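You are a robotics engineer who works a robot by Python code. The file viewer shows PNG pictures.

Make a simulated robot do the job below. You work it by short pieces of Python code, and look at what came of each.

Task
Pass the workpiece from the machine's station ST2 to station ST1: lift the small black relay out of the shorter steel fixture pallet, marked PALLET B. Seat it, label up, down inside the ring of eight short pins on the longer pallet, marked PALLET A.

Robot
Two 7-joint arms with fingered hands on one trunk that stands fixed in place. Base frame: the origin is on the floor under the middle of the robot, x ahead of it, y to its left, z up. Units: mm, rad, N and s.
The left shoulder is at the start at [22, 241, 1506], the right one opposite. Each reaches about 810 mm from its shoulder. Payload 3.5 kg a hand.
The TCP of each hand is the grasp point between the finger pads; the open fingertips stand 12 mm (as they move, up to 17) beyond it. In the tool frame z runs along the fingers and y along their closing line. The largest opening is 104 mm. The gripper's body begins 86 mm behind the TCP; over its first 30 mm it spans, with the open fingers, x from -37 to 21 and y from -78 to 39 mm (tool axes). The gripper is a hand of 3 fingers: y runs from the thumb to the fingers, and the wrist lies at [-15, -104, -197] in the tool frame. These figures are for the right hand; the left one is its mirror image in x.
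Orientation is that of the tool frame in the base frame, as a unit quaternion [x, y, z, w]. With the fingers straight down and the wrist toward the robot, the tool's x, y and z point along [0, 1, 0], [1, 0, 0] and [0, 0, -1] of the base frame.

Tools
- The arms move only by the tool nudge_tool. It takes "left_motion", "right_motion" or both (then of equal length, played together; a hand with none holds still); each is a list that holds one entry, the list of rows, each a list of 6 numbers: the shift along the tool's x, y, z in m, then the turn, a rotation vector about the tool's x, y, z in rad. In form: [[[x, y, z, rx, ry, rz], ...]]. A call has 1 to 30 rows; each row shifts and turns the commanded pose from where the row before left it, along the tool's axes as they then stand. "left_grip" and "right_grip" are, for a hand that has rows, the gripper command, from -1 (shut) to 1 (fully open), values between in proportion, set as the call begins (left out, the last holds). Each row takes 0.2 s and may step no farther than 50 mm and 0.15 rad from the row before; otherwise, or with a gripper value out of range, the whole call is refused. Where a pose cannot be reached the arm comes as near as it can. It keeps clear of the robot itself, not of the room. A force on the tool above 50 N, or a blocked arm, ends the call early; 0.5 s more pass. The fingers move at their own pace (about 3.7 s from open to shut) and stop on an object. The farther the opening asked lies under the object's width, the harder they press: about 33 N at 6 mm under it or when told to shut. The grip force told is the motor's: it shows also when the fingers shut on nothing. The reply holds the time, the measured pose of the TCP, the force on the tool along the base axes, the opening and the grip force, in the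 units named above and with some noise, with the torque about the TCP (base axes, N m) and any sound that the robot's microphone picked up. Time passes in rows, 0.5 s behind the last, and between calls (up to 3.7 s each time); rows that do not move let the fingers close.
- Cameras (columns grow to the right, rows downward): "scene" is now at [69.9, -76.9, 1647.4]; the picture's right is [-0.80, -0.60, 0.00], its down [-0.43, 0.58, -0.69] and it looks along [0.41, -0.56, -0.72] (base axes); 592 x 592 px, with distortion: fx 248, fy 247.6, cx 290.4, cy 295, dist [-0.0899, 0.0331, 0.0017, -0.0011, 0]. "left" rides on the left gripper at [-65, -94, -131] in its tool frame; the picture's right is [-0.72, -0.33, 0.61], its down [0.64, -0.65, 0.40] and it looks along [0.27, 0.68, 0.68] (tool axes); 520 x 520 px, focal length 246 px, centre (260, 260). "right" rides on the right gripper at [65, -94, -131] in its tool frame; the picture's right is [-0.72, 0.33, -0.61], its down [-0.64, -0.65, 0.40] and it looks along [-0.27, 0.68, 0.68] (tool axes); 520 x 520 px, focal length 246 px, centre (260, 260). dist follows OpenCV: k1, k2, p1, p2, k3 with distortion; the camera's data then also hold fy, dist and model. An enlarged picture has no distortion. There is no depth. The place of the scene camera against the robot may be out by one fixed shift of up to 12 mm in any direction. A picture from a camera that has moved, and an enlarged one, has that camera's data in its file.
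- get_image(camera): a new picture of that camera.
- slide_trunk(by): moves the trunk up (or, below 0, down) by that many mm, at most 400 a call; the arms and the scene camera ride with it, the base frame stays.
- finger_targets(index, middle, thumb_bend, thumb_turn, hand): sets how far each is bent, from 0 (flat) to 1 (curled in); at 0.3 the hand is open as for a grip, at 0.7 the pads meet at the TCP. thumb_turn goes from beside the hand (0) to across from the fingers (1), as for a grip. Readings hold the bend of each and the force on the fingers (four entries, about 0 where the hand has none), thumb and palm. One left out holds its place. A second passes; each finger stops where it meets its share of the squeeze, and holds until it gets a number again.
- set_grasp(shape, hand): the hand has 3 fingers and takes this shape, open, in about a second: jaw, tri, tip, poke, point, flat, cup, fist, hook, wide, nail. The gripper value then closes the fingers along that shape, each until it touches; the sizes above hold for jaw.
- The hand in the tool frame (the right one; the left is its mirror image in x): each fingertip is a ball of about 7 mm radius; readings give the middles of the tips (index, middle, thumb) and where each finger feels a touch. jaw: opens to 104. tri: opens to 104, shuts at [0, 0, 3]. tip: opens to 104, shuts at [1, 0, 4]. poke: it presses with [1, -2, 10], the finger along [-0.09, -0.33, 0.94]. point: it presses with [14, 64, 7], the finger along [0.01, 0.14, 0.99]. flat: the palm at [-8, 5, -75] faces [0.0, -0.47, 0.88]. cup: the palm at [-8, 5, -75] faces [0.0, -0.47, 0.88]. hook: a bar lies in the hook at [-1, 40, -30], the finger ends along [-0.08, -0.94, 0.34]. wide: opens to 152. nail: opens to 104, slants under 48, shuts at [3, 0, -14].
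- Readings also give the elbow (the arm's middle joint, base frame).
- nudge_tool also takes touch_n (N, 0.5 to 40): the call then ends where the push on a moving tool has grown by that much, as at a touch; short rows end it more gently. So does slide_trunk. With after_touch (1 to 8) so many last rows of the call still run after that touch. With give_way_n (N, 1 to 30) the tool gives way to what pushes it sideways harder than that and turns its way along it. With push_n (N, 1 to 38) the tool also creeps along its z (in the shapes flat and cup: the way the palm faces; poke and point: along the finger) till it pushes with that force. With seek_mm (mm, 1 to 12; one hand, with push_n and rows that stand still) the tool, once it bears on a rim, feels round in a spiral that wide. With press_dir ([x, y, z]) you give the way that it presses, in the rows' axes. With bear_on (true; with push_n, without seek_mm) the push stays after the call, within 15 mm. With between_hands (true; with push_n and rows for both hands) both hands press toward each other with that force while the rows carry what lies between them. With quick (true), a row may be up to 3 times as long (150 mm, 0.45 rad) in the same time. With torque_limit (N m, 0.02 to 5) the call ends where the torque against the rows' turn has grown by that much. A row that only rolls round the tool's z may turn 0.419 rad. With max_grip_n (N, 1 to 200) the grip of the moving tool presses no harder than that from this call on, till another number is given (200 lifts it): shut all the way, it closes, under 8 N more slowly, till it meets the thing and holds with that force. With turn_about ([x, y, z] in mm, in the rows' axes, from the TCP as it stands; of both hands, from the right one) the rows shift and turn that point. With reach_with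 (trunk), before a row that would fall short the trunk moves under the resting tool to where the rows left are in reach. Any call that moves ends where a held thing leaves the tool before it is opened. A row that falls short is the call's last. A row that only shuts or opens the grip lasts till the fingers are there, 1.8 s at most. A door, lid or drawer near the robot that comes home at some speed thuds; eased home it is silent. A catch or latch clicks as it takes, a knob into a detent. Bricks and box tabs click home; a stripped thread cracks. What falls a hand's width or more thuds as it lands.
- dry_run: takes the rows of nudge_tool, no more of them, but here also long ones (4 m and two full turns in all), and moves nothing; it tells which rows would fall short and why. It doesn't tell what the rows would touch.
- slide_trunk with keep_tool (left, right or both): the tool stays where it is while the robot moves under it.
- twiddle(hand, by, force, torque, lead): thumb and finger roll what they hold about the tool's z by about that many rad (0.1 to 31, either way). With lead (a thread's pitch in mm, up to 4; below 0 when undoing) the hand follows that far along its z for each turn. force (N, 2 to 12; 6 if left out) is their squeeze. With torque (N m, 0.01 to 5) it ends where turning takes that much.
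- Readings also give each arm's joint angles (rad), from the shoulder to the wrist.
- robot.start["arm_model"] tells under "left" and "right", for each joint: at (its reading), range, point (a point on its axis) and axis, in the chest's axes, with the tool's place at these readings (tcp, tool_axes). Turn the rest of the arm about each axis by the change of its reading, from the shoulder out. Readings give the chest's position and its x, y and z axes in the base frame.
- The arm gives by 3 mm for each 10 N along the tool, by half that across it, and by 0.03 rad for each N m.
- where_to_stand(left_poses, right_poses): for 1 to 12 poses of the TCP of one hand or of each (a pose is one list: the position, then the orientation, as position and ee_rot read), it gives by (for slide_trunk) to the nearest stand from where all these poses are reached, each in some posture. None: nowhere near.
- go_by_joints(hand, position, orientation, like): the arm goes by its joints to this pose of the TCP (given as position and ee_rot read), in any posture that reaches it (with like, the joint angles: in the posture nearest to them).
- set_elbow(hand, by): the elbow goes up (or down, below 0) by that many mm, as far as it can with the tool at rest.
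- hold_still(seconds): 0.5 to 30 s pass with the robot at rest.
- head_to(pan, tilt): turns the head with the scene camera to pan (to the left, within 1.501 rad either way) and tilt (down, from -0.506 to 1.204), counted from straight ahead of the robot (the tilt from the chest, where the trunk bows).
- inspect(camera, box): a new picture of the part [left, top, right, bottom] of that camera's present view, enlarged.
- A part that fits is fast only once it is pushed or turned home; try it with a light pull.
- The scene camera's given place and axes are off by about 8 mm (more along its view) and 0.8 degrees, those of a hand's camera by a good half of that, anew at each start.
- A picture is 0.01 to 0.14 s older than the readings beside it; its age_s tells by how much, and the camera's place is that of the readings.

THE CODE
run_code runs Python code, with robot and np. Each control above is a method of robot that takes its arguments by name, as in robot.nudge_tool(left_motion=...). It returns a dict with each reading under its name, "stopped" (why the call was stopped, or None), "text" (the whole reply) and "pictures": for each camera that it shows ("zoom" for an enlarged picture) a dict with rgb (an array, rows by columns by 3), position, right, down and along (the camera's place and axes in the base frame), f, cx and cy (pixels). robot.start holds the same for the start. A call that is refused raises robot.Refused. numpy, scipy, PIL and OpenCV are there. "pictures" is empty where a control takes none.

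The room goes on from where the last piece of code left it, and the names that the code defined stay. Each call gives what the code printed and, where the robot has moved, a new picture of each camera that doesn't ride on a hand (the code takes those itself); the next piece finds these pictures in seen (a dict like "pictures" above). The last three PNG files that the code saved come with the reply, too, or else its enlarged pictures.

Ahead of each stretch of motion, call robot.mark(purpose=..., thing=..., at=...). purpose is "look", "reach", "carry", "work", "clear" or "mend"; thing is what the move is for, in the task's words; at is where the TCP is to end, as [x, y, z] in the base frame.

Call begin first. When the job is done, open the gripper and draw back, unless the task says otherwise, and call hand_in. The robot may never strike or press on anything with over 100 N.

Request:
begin()

```text
The code runs in /workdir/runs/start0.
t: 0.0
left_position: [470.9, -29.5, 1328.1]
left_ee_rot: [0.707, 0.708, 0.0, 0.0]
left_wrist_force: [0.9, -0.2, 0.3]
left_moment: [0.0, 0.0, 0.02]
left_gripper_width: 103.5
left_grip_force: 0.0
left_shape: jaw
left_bend: [0.3, 0.3, 0.3, 0.97]
left_finger forces: [0.0, 0.0, 0.0, 0.1, 0.1, 0.1]
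left_fingertips: [[-7.1, 58.6, 2.4], [11.2, 59.0, 4.4], [0.4, -58.9, 1.6]]
left_joint angles: [1.309, 0.106, -1.204, 1.682, 0.665, -1.801, 1.286]
left_elbow: [315.5, 245.5, 1436.4]
right_position: [358.6, -438.7, 1329.1]
right_ee_rot: [0.707, 0.707, 0.0, 0.0]
right_wrist_force: [0.0, 0.4, -0.1]
right_moment: [-0.01, 0.02, -0.01]
right_gripper_width: 103.5
right_grip_force: 0.1
right_shape: jaw
right_bend: [0.3, 0.3, 0.3, 0.97]
right_finger forces: [0.1, 0.0, 0.0, 0.0, 0.0, 0.0]
right_fingertips: [[6.2, 58.0, 3.0], [-11.3, 58.7, 4.8], [-0.3, -59.2, 2.0]]
right_joint angles: [-0.14, 2.559, -0.583, 2.196, 1.482, 0.068, 0.864]
right_elbow: [82.9, -419.2, 1741.3]
trunk travel left (down, up): [-600.0, 154.0]
chest position: [2.8, -0.3, 1506.0]
chest axes: [[1.0, 0.0002, -0.0055], [-0.0002, 1.0, 0.0], [0.0055, 0.0, 1.0]]
head pan, tilt: [-0.93, 0.805]
at 0 s; pictures: scene
```

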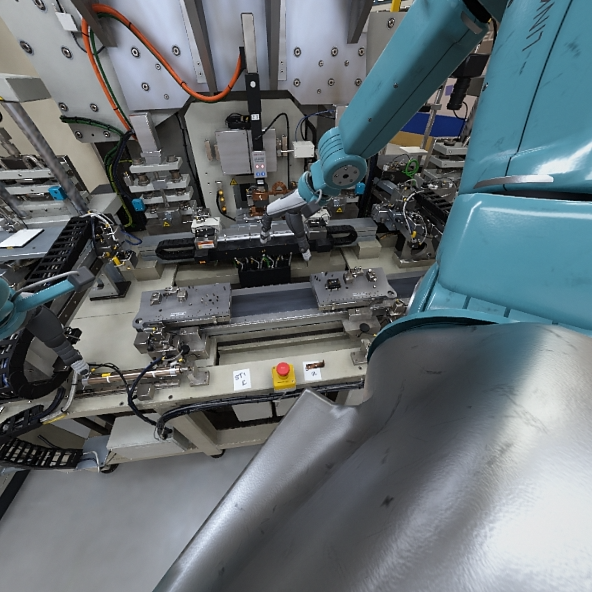

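```python
from PIL import Image
print(robot.start.keys())
p=robot.start['pictures']['scene']
print({k:v for k,v in p.items() if k!='rgb'})
def save(p,name,scale=1):
    im=Image.fromarray(np.array(p['rgb']).astype(np.uint8))
    if scale!=1: im=im.resize((int(im.width*scale),int(im.height*scale)),Image.LANCZOS)
    im.save(name)
zA=robot.inspect(camera='scene',box=[130,255,240,365])['pictures']['zoom']
zB=robot.inspect(camera='scene',box=[300,240,400,340])['pictures']['zoom']
zC=robot.inspect(camera='scene',box=[120,150,420,450])['pictures']['zoom']
save(zA,'a.png');save(zB,'b.png');save(zC,'c.png')
for z in (zA,zB,zC): print({k:v for k,v in z.items() if k!='rgb'}, z['rgb'].shape)
print(robot.start['arm_model'])
```

```text
dict_keys(['stopped', 'text', 't', 'left_position', 'left_ee_rot', 'left_wrist_force', 'left_moment', 'left_gripper_width', 'left_grip_force', 'left_shape', 'left_bend', 'left_finger forces', 'left_fingertips', 'left_joint angles', 'left_elbow', 'right_position', 'right_ee_rot', 'right_wrist_force', 'right_moment', 'right_gripper_width', 'right_grip_force', 'right_shape', 'right_bend', 'right_finger forces', 'right_fingertips', 'right_joint angles', 'right_elbow', 'trunk travel left (down, up)', 'chest position', 'chest axes', 'head pan, tilt', 'pictures', 'arm_model'])
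{'position': array([  69.9,  -76.9, 1647.4]), 'right': array([-0.8019, -0.5975,  0.    ]), 'down': array([-0.4307,  0.578 , -0.6931]), 'along': array([ 0.4141, -0.5558, -0.7208]), 'f': 248.0, 'cx': 290.4, 'cy': 295.0, 'fy': 247.6, 'dist': array([-0.0899,  0.0331,  0.0017, -0.0011,  0.    ]), 'model': 'radial', 'age_s': 0.049}
{'position': array([  69.9,  -76.9, 1647.4]), 'right': array([-0.8019, -0.5975,  0.    ]), 'down': array([-0.4307,  0.578 , -0.6931]), 'along': array([ 0.4141, -0.5558, -0.7208]), 'f': 1269.1, 'cx': 850.7, 'cy': 217.0, 'age_s': 0.049} (592, 592, 3)
{'position': array([  69.9,  -76.9, 1647.4]), 'right': array([-0.8019, -0.5975,  0.    ]), 'down': array([-0.4307,  0.578 , -0.6931]), 'along': array([ 0.4141, -0.5558, -0.7208]), 'f': 1430.4, 'cx': -55.5, 'cy': 326.4, 'age_s': 0.049} (592, 592, 3)
{'position': array([  69.9,  -76.9, 1647.4]), 'right': array([-0.8019, -0.5975,  0.    ]), 'down': array([-0.4307,  0.578 , -0.6931]), 'along': array([ 0.4141, -0.5558, -0.7208]), 'f': 462.5, 'cx': 336.5, 'cy': 287.3, 'age_s': 0.049} (592, 592, 3)
{'left': {'at': [1.30935, 0.10594, -1.20428, 1.68232, 0.66514, -1.80083, 1.28578], 'range': [[-1.15192, 2.96706], [-0.40143, 2.56563], [-2.56563, 2.56563], [0.03491, 2.51327], [-2.86234, 2.86234], [-2.00713, 2.00713], [-3.00197, 3.00197]], 'point': [[20.0, 173.5, 0.0], [20.0, 240.5, 0.0], [106.9, 250.1, -23.3], [315.1, 245.7, -68.3], [350.3, 162.5, -43.7], [365.4, -14.3, 22.1], [398.7, -14.3, -21.7]], 'axis': [[0.0, -1.0, 0.0], [0.2585, 0.0, 0.966], [-0.9606, -0.1057, 0.257], [-0.2047, -0.3564, -0.9116], [-0.0798, 0.9343, -0.3473], [-0.7632, -0.2814, -0.5817], [-0.6061, -0.0002, 0.7954]], 'slides': [False, False, False, False, False, False, False], 'tcp': [470.9, -29.4, -174.6], 'tool_axes': [[-0.0003, 1.0, 0.0], [1.0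, 0.0003, 0.0054], [0.0054, 0.0, -1.0]]}, 'right': {'at': [-0.1391, 2.559, -0.58242, 2.19493, 1.48161, 0.06807, 0.86341], 'range': [[-1.15192, 2.96706], [-0.40143, 2.56563], [-2.56563, 2.56563], [0.03491, 2.51327], [-2.86234, 2.86234], [-2.00713, 2.00713], [-3.00197, 3.00197]], 'point': [[20.0, -173.5, 0.0], [20.0, -240.5, 0.0], [30.5, -290.3, 74.8], [77.5, -419.7, 237.5], [144.1, -444.8, 176.7], [251.9, -454.4, 21.4], [285.2, -454.4, -22.4]], 'axis': [[0.0, -1.0, 0.0], [-0.9903, 0.0, 0.1386], [0.1157, -0.5502, 0.827], [0.6084, 0.6974, 0.3788], [0.5695, -0.0512, -0.8204], [0.6047, -0.6499, 0.4603], [0.606, 0.0005, -0.7954]], 'slides': [False, False, False, False, False, False, False], 'tcp': [357.4, -439.2, -175.3], 'tool_axes': [[-0.0003, 1.0, 0.0004], [1.0, 0.0002, 0.0053], [0.0053, 0.0004, -1.0]]}}
at 0 s; pictures: a.png, b.png, c.png
```

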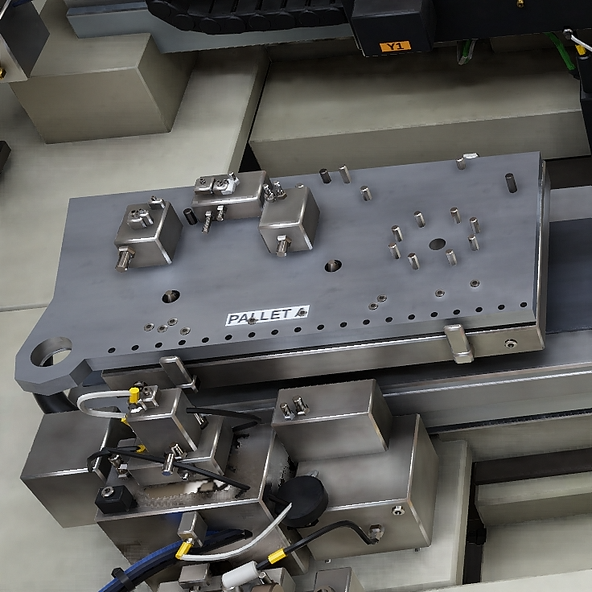

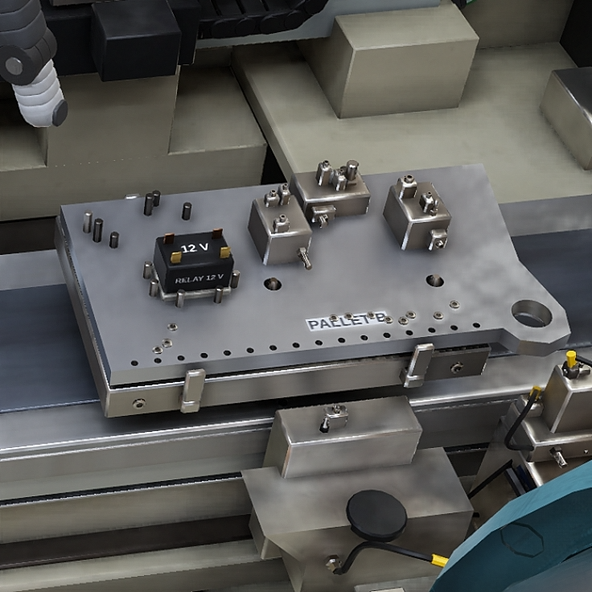

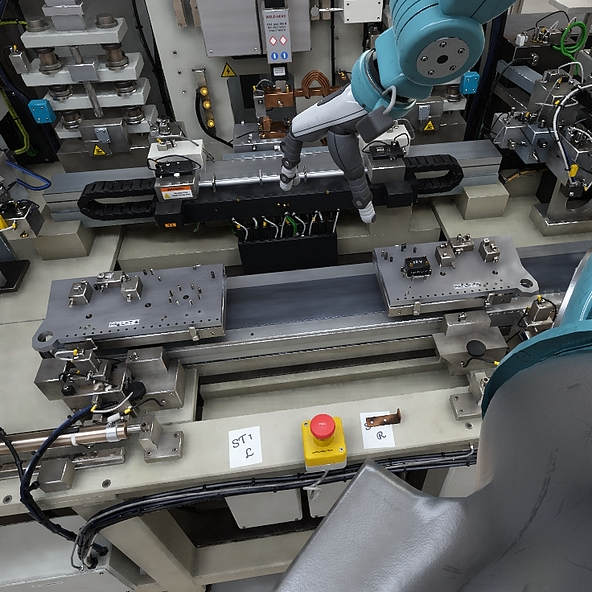

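```python
zA2=robot.inspect(camera='scene',box=[190,280,230,320])['pictures']['zoom']
zB2=robot.inspect(camera='scene',box=[313,265,353,305])['pictures']['zoom']
r0=robot.get_image(camera='right')['pictures']['right']
l0=robot.get_image(camera='left')['pictures']['left']
save(zA2,'a.png',1.5);save(zB2,'b.png',1.5)
Image.fromarray(np.hstack([l0['rgb'],r0['rgb']])).save('c.png')
for z in (zA2,zB2,r0,l0): print({k:v for k,v in z.items() if k!='rgb'}, z['rgb'].shape)
```

```text
{'position': array([  69.9,  -76.9, 1647.4]), 'right': array([-0.8019, -0.5975,  0.    ]), 'down': array([-0.4307,  0.578 , -0.6931]), 'along': array([ 0.4141, -0.5558, -0.7208]), 'f': 3575.8, 'cx': 1467.2, 'cy': 224.2, 'age_s': 0.049} (592, 592, 3)
{'position': array([  69.9,  -76.9, 1647.4]), 'right': array([-0.8019, -0.5975,  0.    ]), 'down': array([-0.4307,  0.578 , -0.6931]), 'along': array([ 0.4141, -0.5558, -0.7208]), 'f': 3622.5, 'cx': -330.2, 'cy': 443.9, 'age_s': 0.049} (592, 592, 3)
{'position': array([ 265. , -373.8, 1460.4]), 'right': array([ 0.3264, -0.72  ,  0.6125]), 'down': array([-0.6527, -0.6404, -0.4049]), 'along': array([ 0.6837, -0.2676, -0.679 ]), 'f': 245.6, 'cx': 260.0, 'cy': 260.0, 'age_s': 0.037} (520, 520, 3)
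{'position': array([ 378.4,  -94.7, 1460.3]), 'right': array([-0.326 , -0.7192, -0.6136]), 'down': array([-0.6521,  0.6409, -0.4049]), 'along': array([ 0.6845,  0.2681, -0.6779]), 'f': 245.6, 'cx': 260.0, 'cy': 260.0, 'age_s': 0.039} (520, 520, 3)
at 0 s; pictures: a.png, b.png, c.png
```

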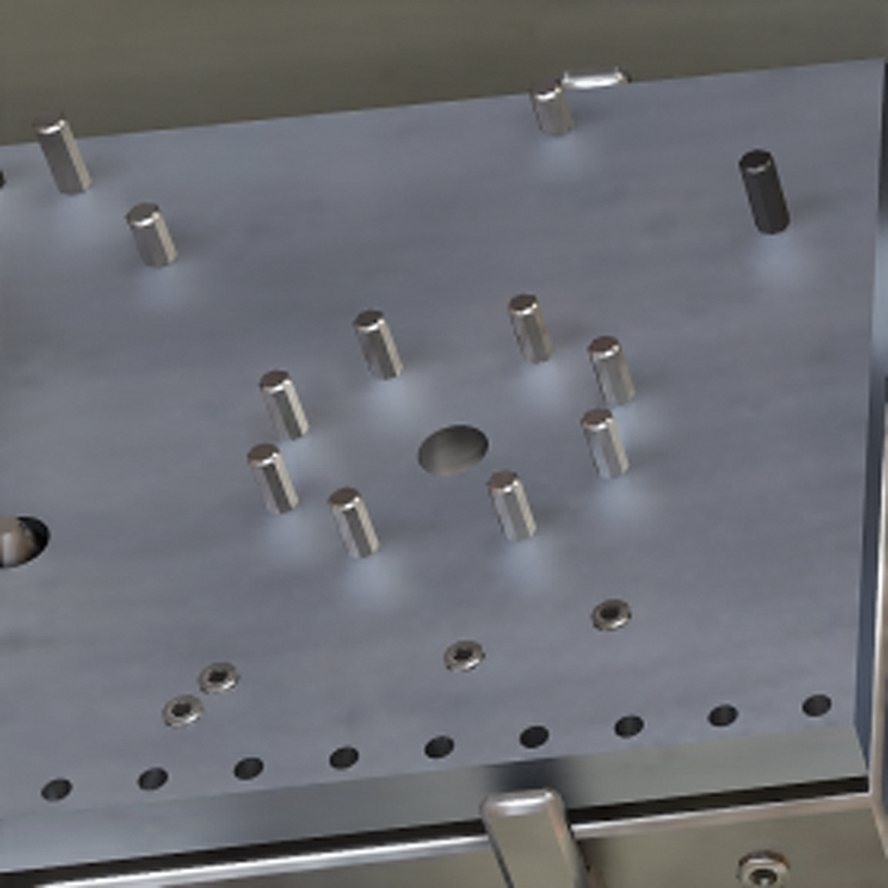

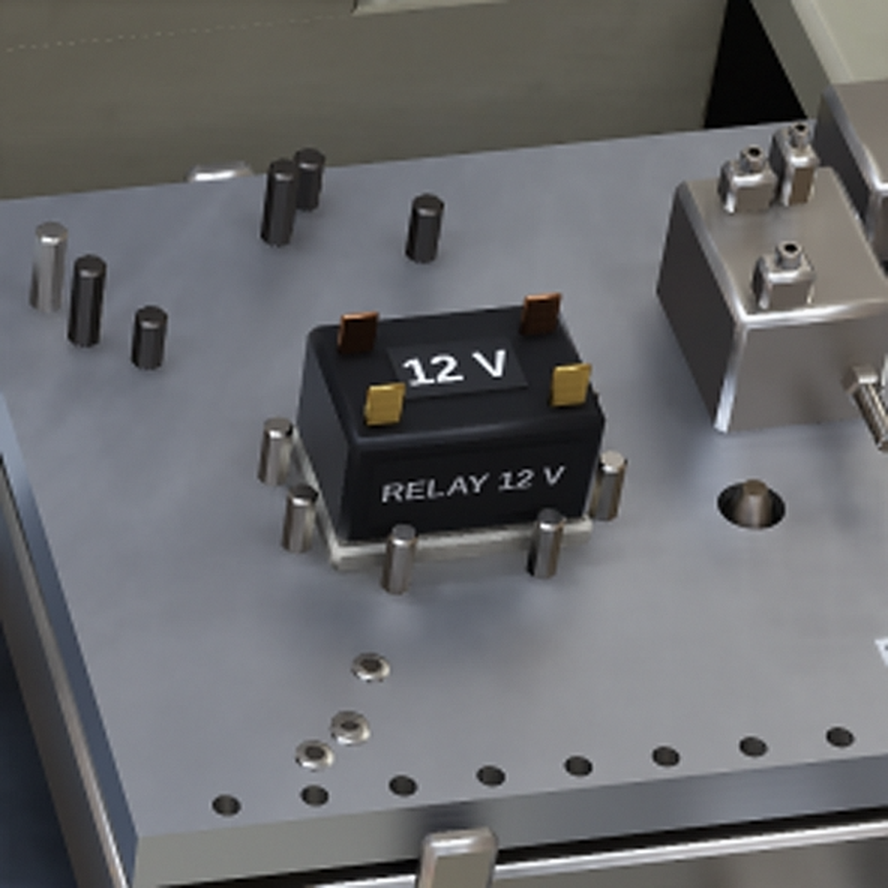

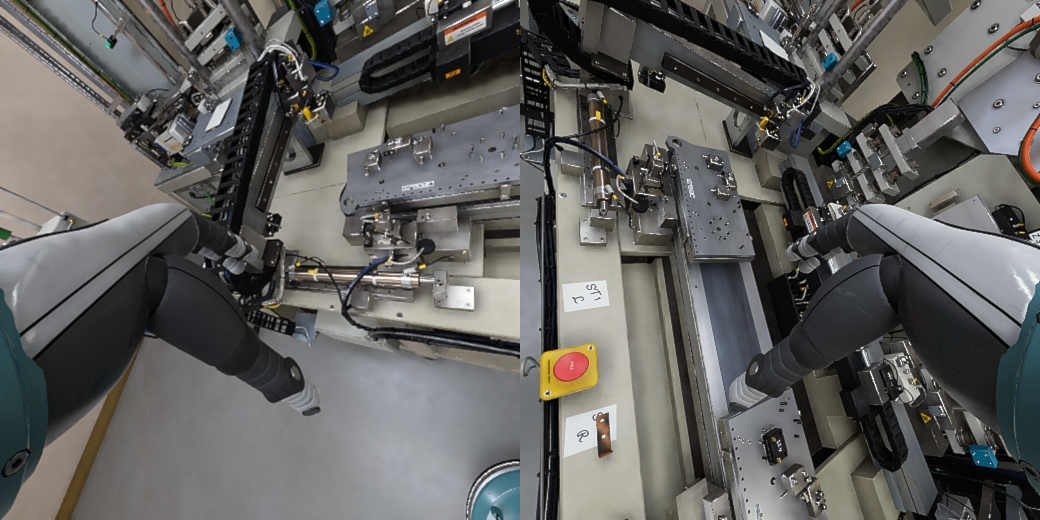

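```python
rA=robot.inspect(camera='right',box=[170,205,230,265])['pictures']['zoom']
rB=robot.inspect(camera='right',box=[220,412,286,478])['pictures']['zoom']
lA=robot.inspect(camera='left',box=[455,115,520,180])['pictures']['zoom']
S=888/520
save(rA,'a.png',S);save(rB,'b.png',S);save(lA,'c.png',S)
for z in (rA,rB,lA): print({k:v for k,v in z.items() if k!='rgb'}, z['rgb'].shape)
```

```text
{'position': array([ 265. , -373.8, 1460.4]), 'right': array([ 0.3264, -0.72  ,  0.6125]), 'down': array([-0.6527, -0.6404, -0.4049]), 'along': array([ 0.6837, -0.2676, -0.679 ]), 'f': 2128.6, 'cx': 780.0, 'cy': 476.7, 'age_s': 0.037} (520, 520, 3)
{'position': array([ 265. , -373.8, 1460.4]), 'right': array([ 0.3264, -0.72  ,  0.6125]), 'down': array([-0.6527, -0.6404, -0.4049]), 'along': array([ 0.6837, -0.2676, -0.679 ]), 'f': 1935.1, 'cx': 315.2, 'cy': -1197.6, 'age_s': 0.037} (520, 520, 3)
{'position': array([ 378.4,  -94.7, 1460.3]), 'right': array([-0.326 , -0.7192, -0.6136]), 'down': array([-0.6521,  0.6409, -0.4049]), 'along': array([ 0.6845,  0.2681, -0.6779]), 'f': 1964.9, 'cx': -1560.0, 'cy': 1160.0, 'age_s': 0.039} (520, 520, 3)
at 0 s; pictures: a.png, b.png, c.png
```

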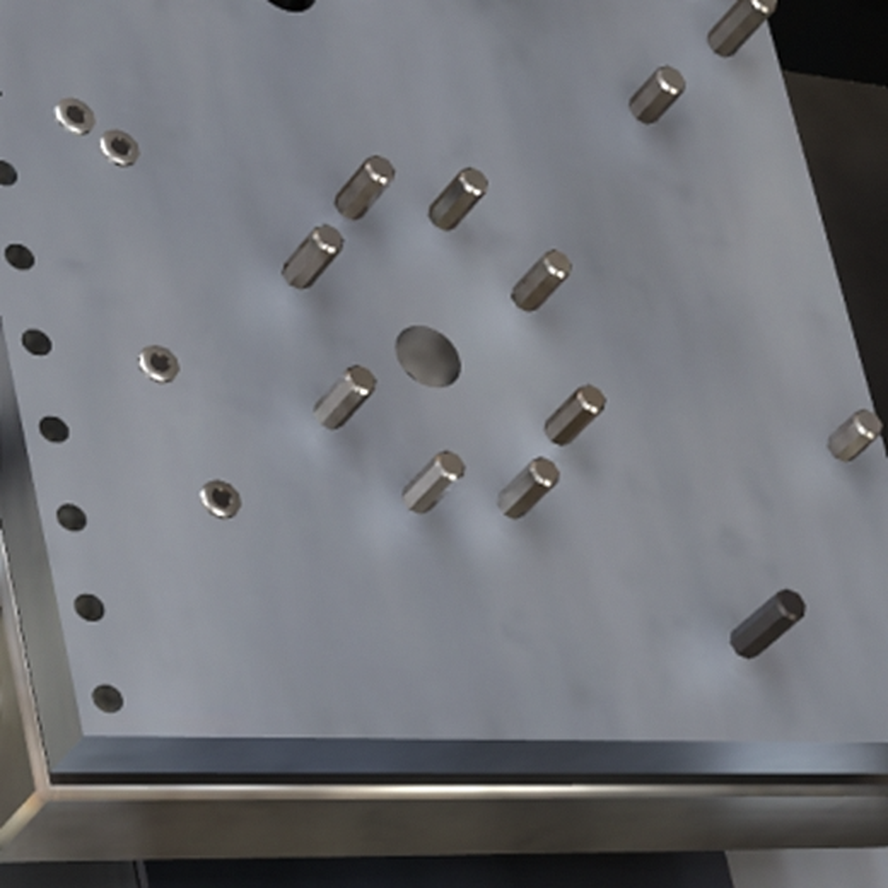

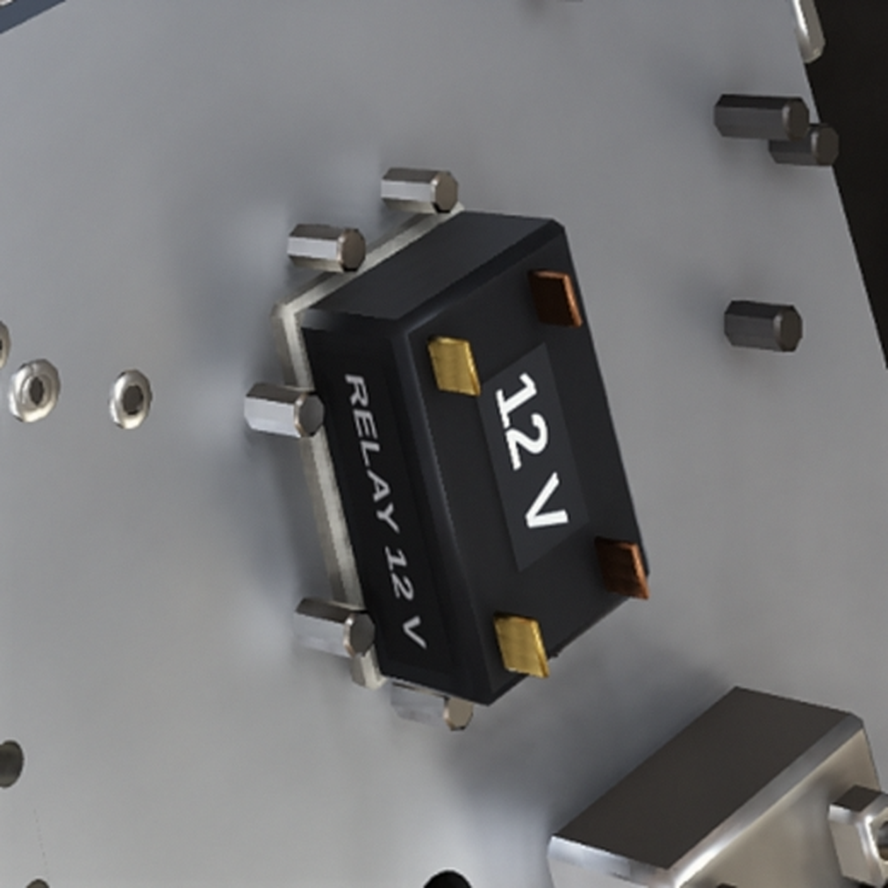

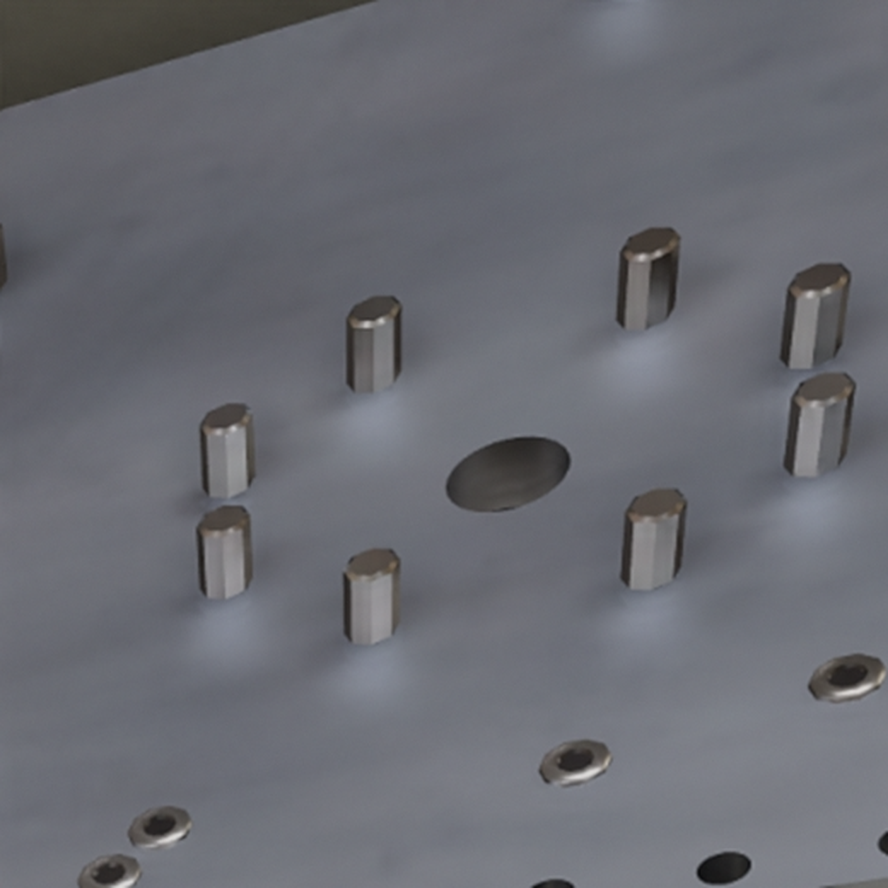

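```python
from scipy.spatial.transform import Rotation as Rot
from scipy.optimize import least_squares
np.set_printoptions(precision=2,suppress=True,linewidth=150)
def camR(p):
    M=np.array([p['right'],p['down'],p['along']]).T
    u,s,vt=np.linalg.svd(M); return u@vt
def nrm(p,uv,W=888):
    s=W/p['rgb'].shape[1]
    return np.array([((uv[0]+.5)/s-p['cx'])/p['f'],((uv[1]+.5)/s-p['cy'])/p['f'],1.])
def ray(p,uv,W=888):
    d=camR(p)@nrm(p,uv,W); return np.array(p['position'],float),d/np.linalg.norm(d)
def tri(rays):
    A=sum(np.eye(3)-np.outer(d,d) for o,d in rays); b=sum((np.eye(3)-np.outer(d,d))@o for o,d in rays)
    X=np.linalg.solve(A,b); return X,[float(np.linalg.norm(np.cross(X-o,d))) for o,d in rays]
obs={}
def add(cam,p,d,W=888):
    for k,uv in d.items(): obs.setdefault(k,[]).append((cam,p,uv,W))
add('scene',zA2,dict(A1=(370,317),A2=(523,301),A3=(604,343),A4=(597,415),A5=(503,478),A6=(344,495),A7=(263,451),A8=(274,377),Ah=(453,449),As1=(611,613),As2=(464,655),As3=(218,677),As4=(182,709),Ak=(756,158),Ap=(143,211),Ao1=(817,705),Ao2=(723,715),Ao3=(629,726),Ao4=(534,737),Ao5=(439,747),Ao6=(344,757)))
add('left',lA,dict(A1=(375,308),A2=(651,241),A3=(820,278),A4=(825,388),A5=(657,502),A6=(373,561),A7=(225,518),A8=(228,416),Ah=(508,474),As1=(847,676),As2=(575,761),As3=(160,826),As4=(109,872),Ao3=(724,866)))
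add('right',rA,dict(A1=(558,262),A2=(591,398),A3=(544,470),A4=(450,464),A5=(361,378),A6=(328,237),A7=(379,168),A8=(473,180),Ah=(428,356),As1=(220,498),As2=(159,363),As3=(119,147),As4=(75,116),Ak=(790,603),Ap=(671,79),Ao1=(107,698),Ao2=(89,607),Ao3=(71,517),Ao4=(54,429),Ao5=(37,342),Ao6=(19,257)))
obs['Ao3']=[o for o in obs['Ao3'] if o[0]!='left']
add('scene',zB2,dict(T1a=(367,386),T1b=(404,383),T2a=(555,367),T2b=(591,364),T3a=(342,316),T3b=(378,313),T4a=(526,297),T4b=(561,294),B8=(277,427),B7=(302,492),B6=(402,532),B5=(549,517),B4=(613,458),Bs1=(370,666),Bs2=(350,726),Bk1=(427,202),Bk2=(282,166),Bk3=(309,156)))
add('right',rB,dict(T1a=(467,340),T1b=(479,394),T2a=(537,620),T2b=(549,677),T3a=(568,274),T3b=(581,325),T4a=(637,543),T4b=(649,599),B8=(446,191),B7=(351,249),B6=(309,412),B5=(360,634),B4=(459,708),Bs1=(131,399),Bs2=(35,390),Bk1=(788,327),Bk2=(795,118),Bk3=(825,145)))
for k,v in obs.items():
    X,e=tri([ray(p,uv,W) for c,p,uv,W in v]); print(k,X,np.array(e))
```

```text
A1 [ 672.   -384.51 1029.53] [6.76 4.19 2.98]
A2 [ 654.97 -401.73 1029.35] [6.64 4.2  2.91]
A3 [ 637.07 -403.08 1029.48] [6.6  4.07 3.05]
A4 [ 625.88 -391.8  1029.27] [6.47 3.85 3.16]
A5 [ 627.46 -373.95 1029.22] [6.51 3.9  3.17]
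A6 [ 644.51 -356.69 1029.27] [6.46 3.92 3.05]
A7 [ 662.12 -355.14 1029.37] [6.5  4.   2.95]
A8 [ 673.39 -366.56 1029.54] [6.5  4.07 2.84]
Ah [ 649.92 -379.22 1017.06] [6.75 4.03 3.25]
As1 [ 602.33 -370.5  1017.46] [6.55 3.89 3.38]
As2 [ 614.39 -351.26 1017.15] [6.62 3.84 3.47]
As3 [ 641.22 -325.59 1017.24] [6.54 3.84 3.31]
As4 [ 640.5  -318.14 1017.14] [6.48 3.91 3.2 ]
Ak [ 645.48 -444.33 1031.03] [4.78 4.78]
Ap [ 720.67 -378.07 1027.15] [4.69 4.69]
Ao1 [ 565.24 -376.95 1011.35] [4.82 4.82]
Ao2 [ 575.09 -366.79 1011.74] [4.79 4.79]
Ao3 [ 584.91 -356.59 1012.03] [4.84 4.84]
Ao4 [ 595.09 -346.5  1011.92] [4.84 4.84]
Ao5 [ 604.97 -336.38 1012.26] [4.83 4.83]
Ao6 [ 614.59 -326.22 1012.74] [4.73 4.73]
T1a [ 354.65 -696.35 1020.21] [3.52 3.52]
T1b [ 350.2  -701.22 1019.64] [3.49 3.49]
T2a [ 332.44 -722.64 1016.94] [3.23 3.23]
T2b [ 327.77 -726.93 1016.99] [3.13 3.13]
T3a [ 368.53 -712.08 1016.99] [3.63 3.63]
T3b [ 364.38 -717.49 1015.89] [3.59 3.59]
T4a [ 346.29 -737.98 1014.21] [3.32 3.32]
T4b [ 341.48 -741.91 1014.66] [3.14 3.14]
B8 [ 374.7  -705.22  992.72] [3.81 3.81]
B7 [ 361.21 -690.11  996.54] [3.92 3.92]
B6 [ 342.24 -691.73  996.64] [3.74 3.74]
B5 [ 324.24 -711.79  994.75] [3.34 3.34]
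B4 [ 322.81 -732.07  993.66] [3.41 3.41]
Bs1 [ 334.65 -670.25  986.6 ] [3.77 3.77]
Bs2 [ 329.71 -654.61  988.38] [3.9 3.9]
Bk1 [ 386.   -778.77  986.43] [3.71 3.71]
Bk2 [ 409.3  -764.14  993.58] [3.91 3.91]
Bk3 [ 411.28 -778.89  984.66] [3.93 3.93]
at 0 s; pictures: none, as the robot has not moved
```

```python
sE=robot.inspect(camera='scene',box=[225,325,330,430])['pictures']['zoom']
rE=robot.inspect(camera='right',box=[0,270,200,470])['pictures']['zoom']
sH=robot.inspect(camera='scene',box=[245,165,345,265])['pictures']['zoom']
def sv(p,n): save(p,n,888/p['rgb'].shape[1])
sv(sE,'a.png');sv(rE,'b.png');sv(sH,'c.png')
```

```text
at 0 s; pictures: a.png, b.png, c.png
```

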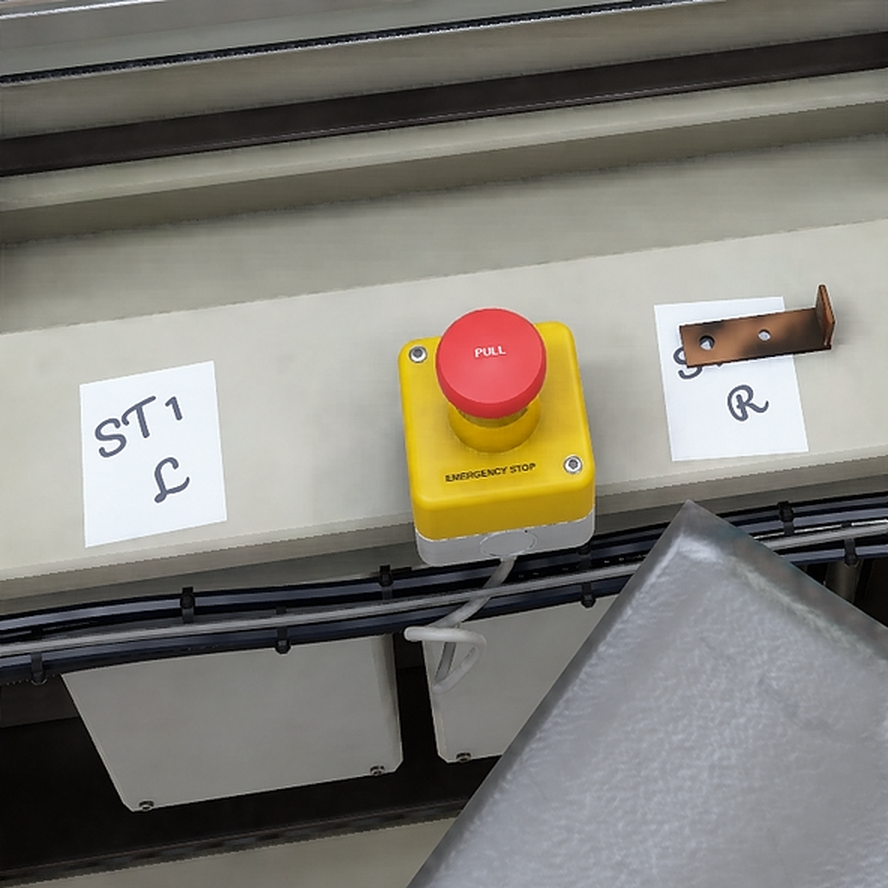

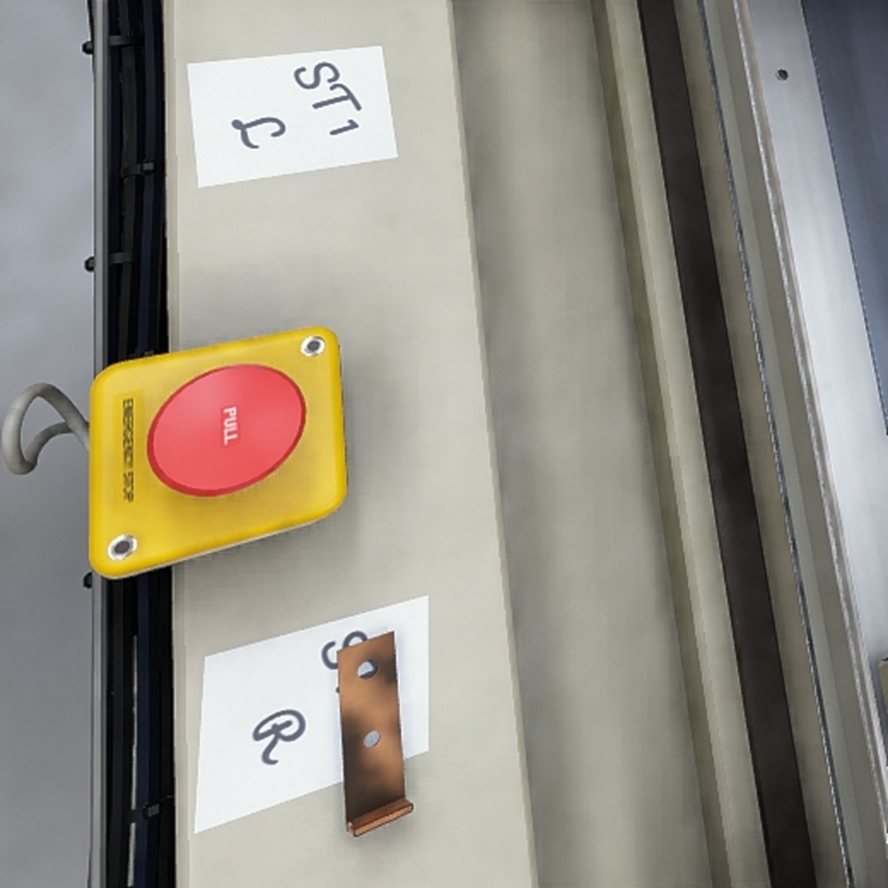

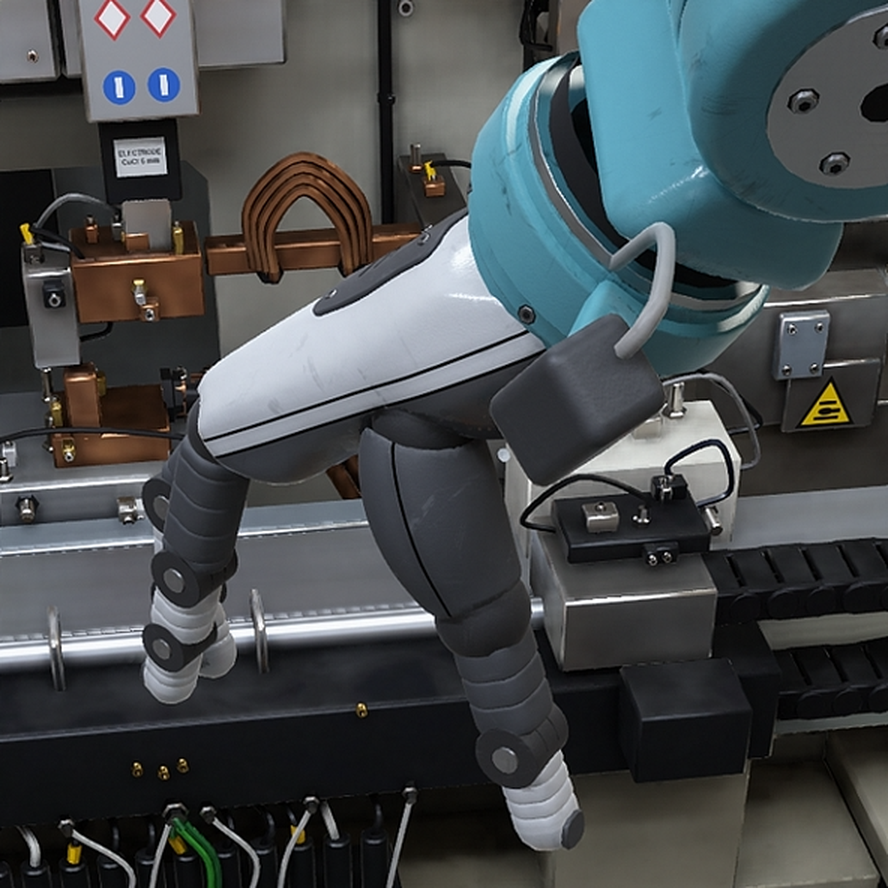

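```python
sL=robot.inspect(camera='scene',box=[125,280,235,390])['pictures']['zoom']
rL=robot.inspect(camera='right',box=[50,100,230,280])['pictures']['zoom']
lL=robot.inspect(camera='left',box=[325,125,515,315])['pictures']['zoom']
sv(sL,'a.png');sv(rL,'b.png');sv(lL,'c.png')
```

```text
at 0 s; pictures: a.png, b.png, c.png
```

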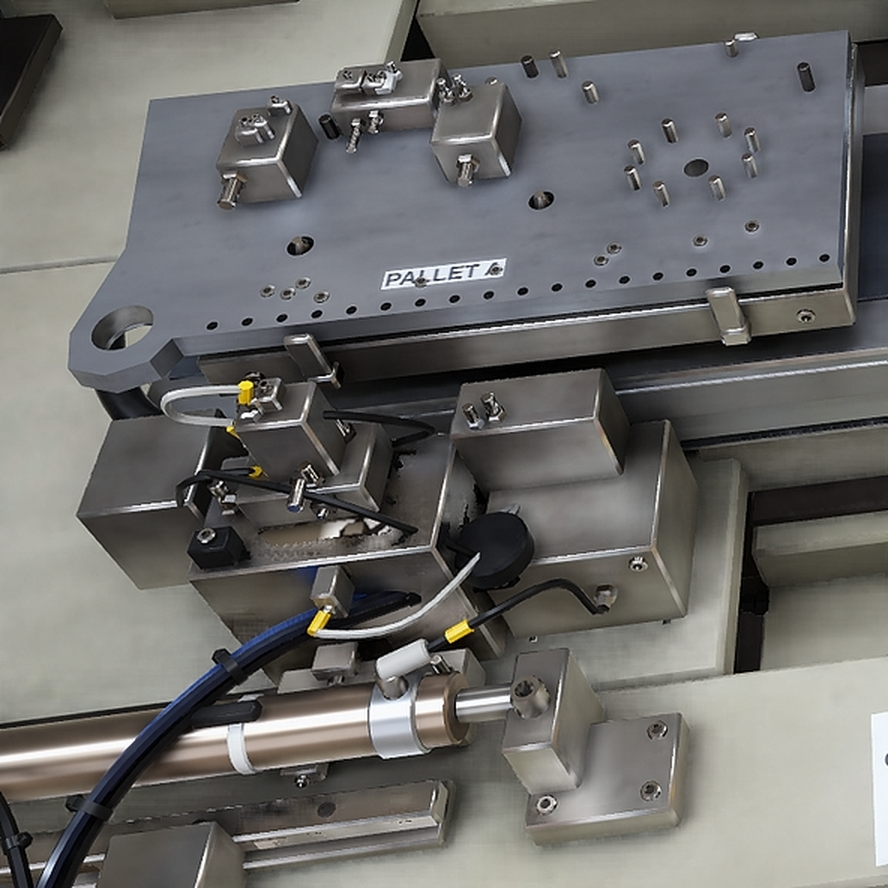

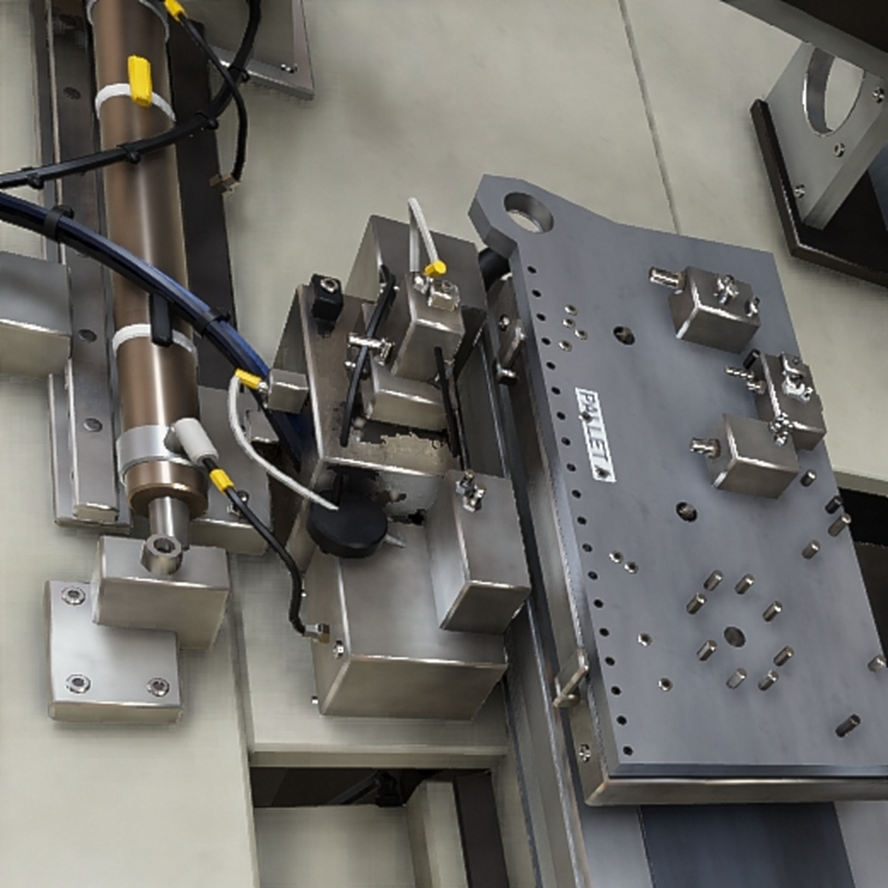

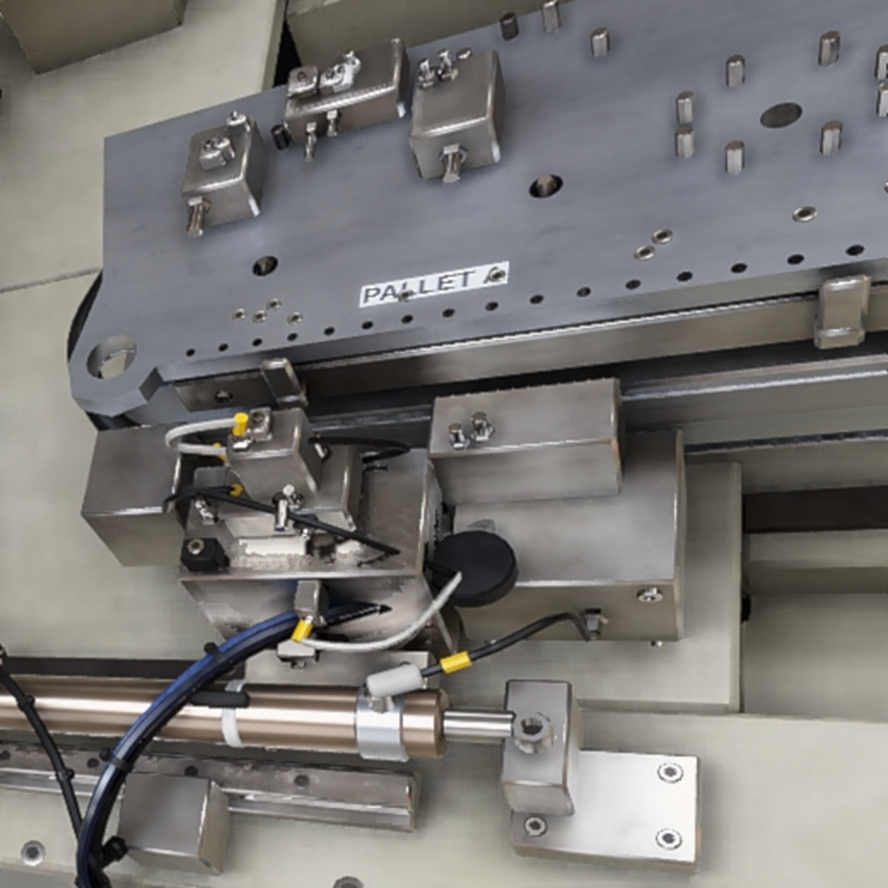

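```python
add('scene',sL,dict(Ac=(150,100),AoL=(212,325),AoL2=(247,321),AoL5=(351,310),M1=(546,803),M2=(651,790),M3=(657,729),M4=(207,536),M5=(637,563),Al1=(381,289),Al2=(507,259)))
add('right',rL,dict(Ac=(773,252),AoL=(532,269),AoL2=(537,293),AoL5=(551,366),M1=(73,595),M2=(78,684),M3=(158,687),M4=(329,286),M5=(339,650),Al1=(575,388),Al2=(616,482)))
add('left',lL,dict(Ac=(105,138),AoL=(190,353),AoL2=(223,347),AoL5=(329,331),M1=(535,826),M2=(668,838),M3=(670,772),M4=(196,547),M5=(650,595),Al1=(359,308),Al2=(509,261)))
add('scene',sE,dict(P1=(80,385),P2=(213,361),P3=(227,520),P4=(85,548),P5=(654,305),P6=(783,296),P7=(808,451),P8=(673,461),E1=(418,354),E2=(573,464),E3=(490,351)))
add('right',rE,dict(P1=(382,46),P2=(398,157),P3=(198,187),P4=(188,64),P5=(428,596),P6=(428,751),P7=(194,833),P8=(205,656),E1=(313,346),E2=(122,546),E3=(230,426)))
def proj(p,X,W=888,d=np.zeros(6)):
    R0=camR(p); R=R0@Rot.from_rotvec(d[3:]).as_matrix(); o=np.array(p['position'])+R0@d[:3]
    c=(np.asarray(X,float)-o)@R; s=W/p['rgb'].shape[1]
    return np.stack([(c[...,0]/c[...,2]*p['f']+p['cx'])*s-.5,(c[...,1]/c[...,2]*p['f']+p['cy'])*s-.5],-1)
st=robot.start
Rr=Rot.from_quat(st['right_ee_rot']).as_matrix(); tips=np.array(st['right_position'])+np.array(st['right_fingertips'])@Rr.T
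print(proj(sH,tips))
cams=['scene','right','left']
groups=[['A%d'%i for i in range(1,9)],['B4','B5','B6','B7','B8'],['Ah','Ac','AoL','AoL2','AoL5']+['Ao%d'%i for i in range(1,7)],['P%d'%i for i in range(1,9)],[k for k in obs if k[0]=='T']]
def BA(groups,extra=None):
    keys=[k for k in obs if len(obs[k])>1]
    X0=np.array([tri([ray(p,uv,W) for c,p,uv,W in obs[k]])[0] for k in keys])
    def res(x):
        D=dict(zip(cams,x[:18].reshape(3,6))); X=dict(zip(keys,x[18:].reshape(-1,3))); r=[]
        for k in keys:
            for c,p,uv,W in obs[k]: r+=list((proj(p,X[k],W,D[c])-uv)/1.2)
        r+=list(D['scene']/np.array([6,6,9,.009,.009,.009]))
        for c in cams[1:]: r+=list(D[c]/np.array([3,3,4,.005,.005,.005]))
        for g in groups:
            z=np.array([X[k][2] for k in g]); r+=list((z-z.mean())/.2)
        if extra: r+=list(extra(D,X))
        return np.array(r)
    s=least_squares(res,np.r_[np.zeros(18),X0.ravel()],x_scale='jac',loss='soft_l1',f_scale=2)
    return dict(zip(cams,s.x[:18].reshape(3,6))),dict(zip(keys,s.x[18:].reshape(-1,3))),s
D,X,s=BA(groups)
print(s.cost,len(s.fun))
for c in cams: print(c,D[c][:3],np.degrees(D[c][3:]))
for k in X: print(k,X[k])
print(proj(sH,tips,888,D['scene']))
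```

```text
[[159.65 656.39]
 [200.16 632.64]
 [531.27 798.78]]
22.402548835720186 350
scene [ 1.48 -2.45  5.98] [ 0.34 -0.55  0.07]
right [-1.16  1.02 -1.97] [ 0.07  0.23 -0.14]
left [-1.1  -0.89  1.63] [-0.1   0.02  0.22]
A1 [ 674.74 -384.45 1031.05]
A2 [ 657.6  -401.62 1031.  ]
A3 [ 639.67 -402.99 1031.07]
A4 [ 628.25 -391.62 1031.06]
A5 [ 629.75 -373.79 1031.09]
A6 [ 646.82 -356.56 1031.11]
A7 [ 664.58 -355.04 1031.1 ]
A8 [ 676.03 -366.51 1031.1 ]
Ah [ 652.43 -379.16 1018.76]
As1 [ 604.35 -370.23 1019.74]
As2 [ 616.35 -351.01 1019.5 ]
As3 [ 643.12 -325.38 1019.61]
As4 [ 642.34 -317.94 1019.59]
Ak [ 649.51 -445.13 1034.03]
Ap [ 725.57 -378.96 1029.46]
Ao1 [ 565.58 -377.   1018.67]
Ao2 [ 575.6  -366.99 1018.68]
Ao3 [ 585.56 -356.91 1018.68]
Ao4 [ 595.62 -346.89 1018.64]
Ao5 [ 605.67 -336.87 1018.65]
Ao6 [ 615.56 -326.83 1018.69]
T1a [ 349.62 -672.13 1052.21]
T1b [ 345.3  -676.25 1052.21]
T2a [ 328.02 -694.16 1052.15]
T2b [ 323.66 -698.19 1052.17]
T3a [ 361.79 -684.43 1052.14]
T3b [ 357.62 -688.61 1052.11]
T4a [ 340.33 -706.24 1052.1 ]
T4b [ 335.91 -710.25 1052.14]
B8 [ 368.   -678.78 1028.7 ]
B7 [ 356.37 -667.27 1028.77]
B6 [ 338.48 -668.82 1028.79]
B5 [ 321.08 -686.27 1028.78]
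B4 [ 319.57 -704.35 1028.79]
Bs1 [ 331.81 -650.01 1017.47]
Bs2 [ 327.44 -636.08 1017.9 ]
Bk1 [ 376.85 -742.53 1028.12]
Bk2 [ 398.74 -729.82 1033.9 ]
Bk3 [ 400.26 -742.58 1026.63]
Ac [ 895.01 -253.68 1018.68]
AoL [ 745.52 -196.1  1018.68]
AoL2 [ 735.63 -206.36 1018.67]
AoL5 [ 705.4  -236.4  1018.66]
M1 [ 539.03 -163.65  888.44]
M2 [ 509.49 -193.81  887.03]
M3 [ 528.74 -213.1   887.42]
M4 [ 689.79 -141.7   977.12]
M5 [ 578.71 -253.65  918.25]
Al1 [ 704.95 -250.49 1018.65]
Al2 [ 676.32 -293.83 1018.67]
P1 [ 470.09 -277.66  867.82]
P2 [ 433.56 -318.36  867.82]
P3 [ 382.02 -272.14  867.86]
P4 [ 418.85 -231.38  867.82]
P5 [ 301.46 -449.01  867.82]
P6 [ 260.08 -485.13  867.83]
P7 [ 214.83 -432.81  867.84]
P8 [ 256.18 -396.82  867.83]
E1 [ 346.23 -351.08  923.12]
E2 [ 271.73 -351.04  924.11]
E3 [ 309.09 -351.25  967.38]
[[171.79 674.57]
 [212.73 650.45]
 [546.51 817.43]]
at 0 s; pictures: none, as the robot has not moved
```

```python
groups2=[groups[0]+groups[1]]+groups[2:]
D2,X2,s=BA(groups2); print(s.cost)
for c in cams: print(c,D2[c][:3],np.degrees(D2[c][3:]))
print(proj(sH,tips,888,D2['scene']))
def ringfit(X,pre):
    ids=[i for i in range(1,9) if pre+str(i) in X]
    def model(q):
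        a,b,c,d=q[3:7]
        L={1:(a,b),2:(-a,b),3:(-c,d),4:(-c,-d),5:(-a,-b),6:(a,-b),7:(c,-d),8:(c,d)}
        ex=np.array([np.cos(q[2]),np.sin(q[2])]); ey=np.array([ex[1],-ex[0]])
        return np.array([q[:2]+L[i][0]*ex+L[i][1]*ey for i in ids])
    P=np.array([X[pre+str(i)][:2] for i in ids])
    s=least_squares(lambda q:np.r_[(model(q)-P).ravel(),.1*(q[3:]-[12.1,19.7,25.75,8.05])],np.r_[P.mean(0),np.pi/4,12,20,26,8])
    return s.x[:2],np.degrees(s.x[2]),s.x[3:],np.mean([X[pre+str(i)][2] for i in ids])
for XX in (X,X2):
    print(ringfit(XX,'A'),ringfit(XX,'B'),XX['Ah'])
    T=np.array([XX[k] for k in groups[-1]]); print(T.mean(0)); d=T[0]-T[3]+T[4]-T[7]; print(np.degrees(np.arctan2(d[1],d[0])))
def Ryaw(deg):
    a=np.radians(deg); ex=np.array([np.cos(a),np.sin(a),0]); ez=np.array([0,0,-1.]); return np.array([ex,np.cross(ez,ex),ez]).T
Rg=Ryaw(45); qg=list(Rot.from_matrix(Rg).as_quat())
poses=[[343,-691,1043]+qg,[343,-691,1110]+qg,[652,-379,1110]+qg,[652,-379,1040]+qg]
print(robot.where_to_stand(right_poses=poses)['text'])
print(robot.where_to_stand(right_poses=poses[:2])['text'])
```

```text
23.727580640892707
scene [ 0.75 -2.3   5.58] [ 0.39 -0.46 -0.02]
right [-1.04  1.08 -2.34] [ 0.02  0.26 -0.18]
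left [-0.93 -0.88  1.83] [-0.12  0.08  0.17]
[[172.27 675.77]
 [213.16 651.75]
 [546.71 819.12]]
(array([ 652.18, -379.07]), np.float64(45.10239516632023), array([12.13, 19.71, 25.77,  8.08]), np.float64(1031.0745283108236)) (array([ 343.79, -691.54]), np.float64(45.15325313038645), array([12.32, 19.8 , 26.12,  8.17]), np.float64(1028.7646692946346)) [ 652.43 -379.16 1018.76]
[ 342.78 -691.28 1052.15]
45.0264626078174
(array([ 652.12, -379.65]), np.float64(45.149561664802526), array([12.13, 19.73, 25.77,  8.09]), np.float64(1030.8091830417711)) (array([ 343.03, -691.01]), np.float64(45.19779803325775), array([12.29, 19.75, 26.05,  8.14]), np.float64(1030.7941531537138)) [ 652.33 -379.74 1018.52]
[ 342.05 -690.75 1054.09]
45.08717303107724
by: -400.0
by: -200.0
at 0 s; pictures: scene
```

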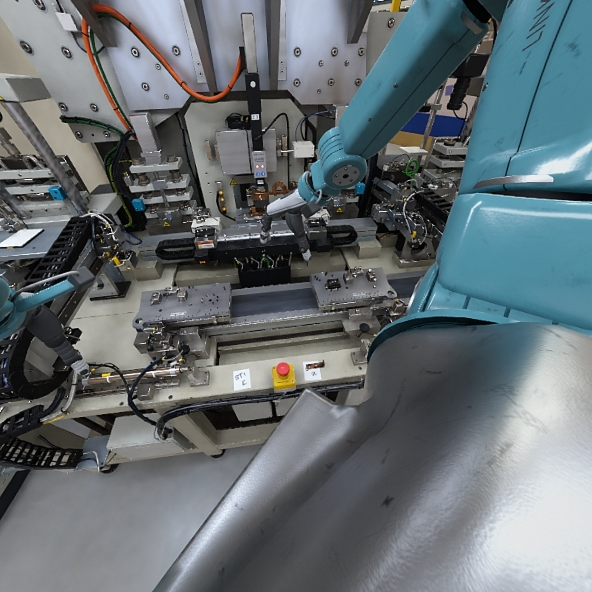

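```python
def q_of(R): return [float(a) for a in Rot.from_matrix(R).as_quat()]
for nm,P in (('A',[652,-379,1042]),('Aup',[652,-379,1075]),('Aup2',[652,-379,1110]),('B',[343,-691,1043])):
    print(nm,robot.where_to_stand(right_poses=[P+q_of(Rg)])['text'])
for dx in (-10,-20,-40,10,20,40,80):
    print(dx,robot.where_to_stand(right_poses=[[652+dx,-379,1042]+q_of(Rg)])['text'])
for nm,R in (('yaw135',Ryaw(135)),('pitch10',Rg@Rot.from_euler('x',-10,degrees=True).as_matrix()),('pitch20',Rg@Rot.from_euler('x',-20,degrees=True).as_matrix()),('roll10',Rg@Rot.from_euler('y',10,degrees=True).as_matrix())):
    print(nm,R[:,2],robot.where_to_stand(right_poses=[[652,-379,1042]+q_of(R),[652,-379,1080]+q_of(R),[343,-691,1043]+q_of(R)])['text'])
def rows_from(p0,R0,path):
    rows=[];p=np.array(p0,float);R=R0
    for p1,R1 in path:
        rows.append([float(a) for a in np.r_[R.T@(np.array(p1)-p)/1000,Rot.from_matrix(R.T@R1).as_rotvec()]]); p=np.array(p1,float);R=R1
    return rows
rows=rows_from(st['right_position'],Rr,[([343,-691,1300],Rg),([343,-691,1243],Rg),([343,-691,1300],Rg),([652,-379,1300],Rg),([652,-379,1242],Rg)])
print(robot.dry_run(right_motion=[rows])['text'])
```

```text
A by: -400.0
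Aup by: -400.0
Aup2 by: -300.0
B by: -200.0
-10 by: -400.0
-20 by: -400.0
-40 by: -300.0
10 by: -400.0
20 by: -400.0
40 by: -400.0
80 by: None
yaw135 [ 0.  0. -1.] by: None
pitch10 [ 0.12 -0.12 -0.98] by: -400.0
pitch20 [ 0.24 -0.24 -0.94] by: -300.0
roll10 [ 0.12  0.12 -0.98] by: -400.0
right hand would fall short: row 4, 5 (row 4: joint 2, 7 at its end (1 is at the shoulder); short by 344.0 mm and 0.017 rad; another posture of the arm reaches the last pose; with reach_with the robot looks for a place from which the rows are in reach)
right fingertips at the last pose, as now bent (base frame): [[697.0, -416.0, 1239.0], [686.0, -429.0, 1238.0], [610.0, -338.0, 1240.0]]
at 0 s; pictures: scene
```

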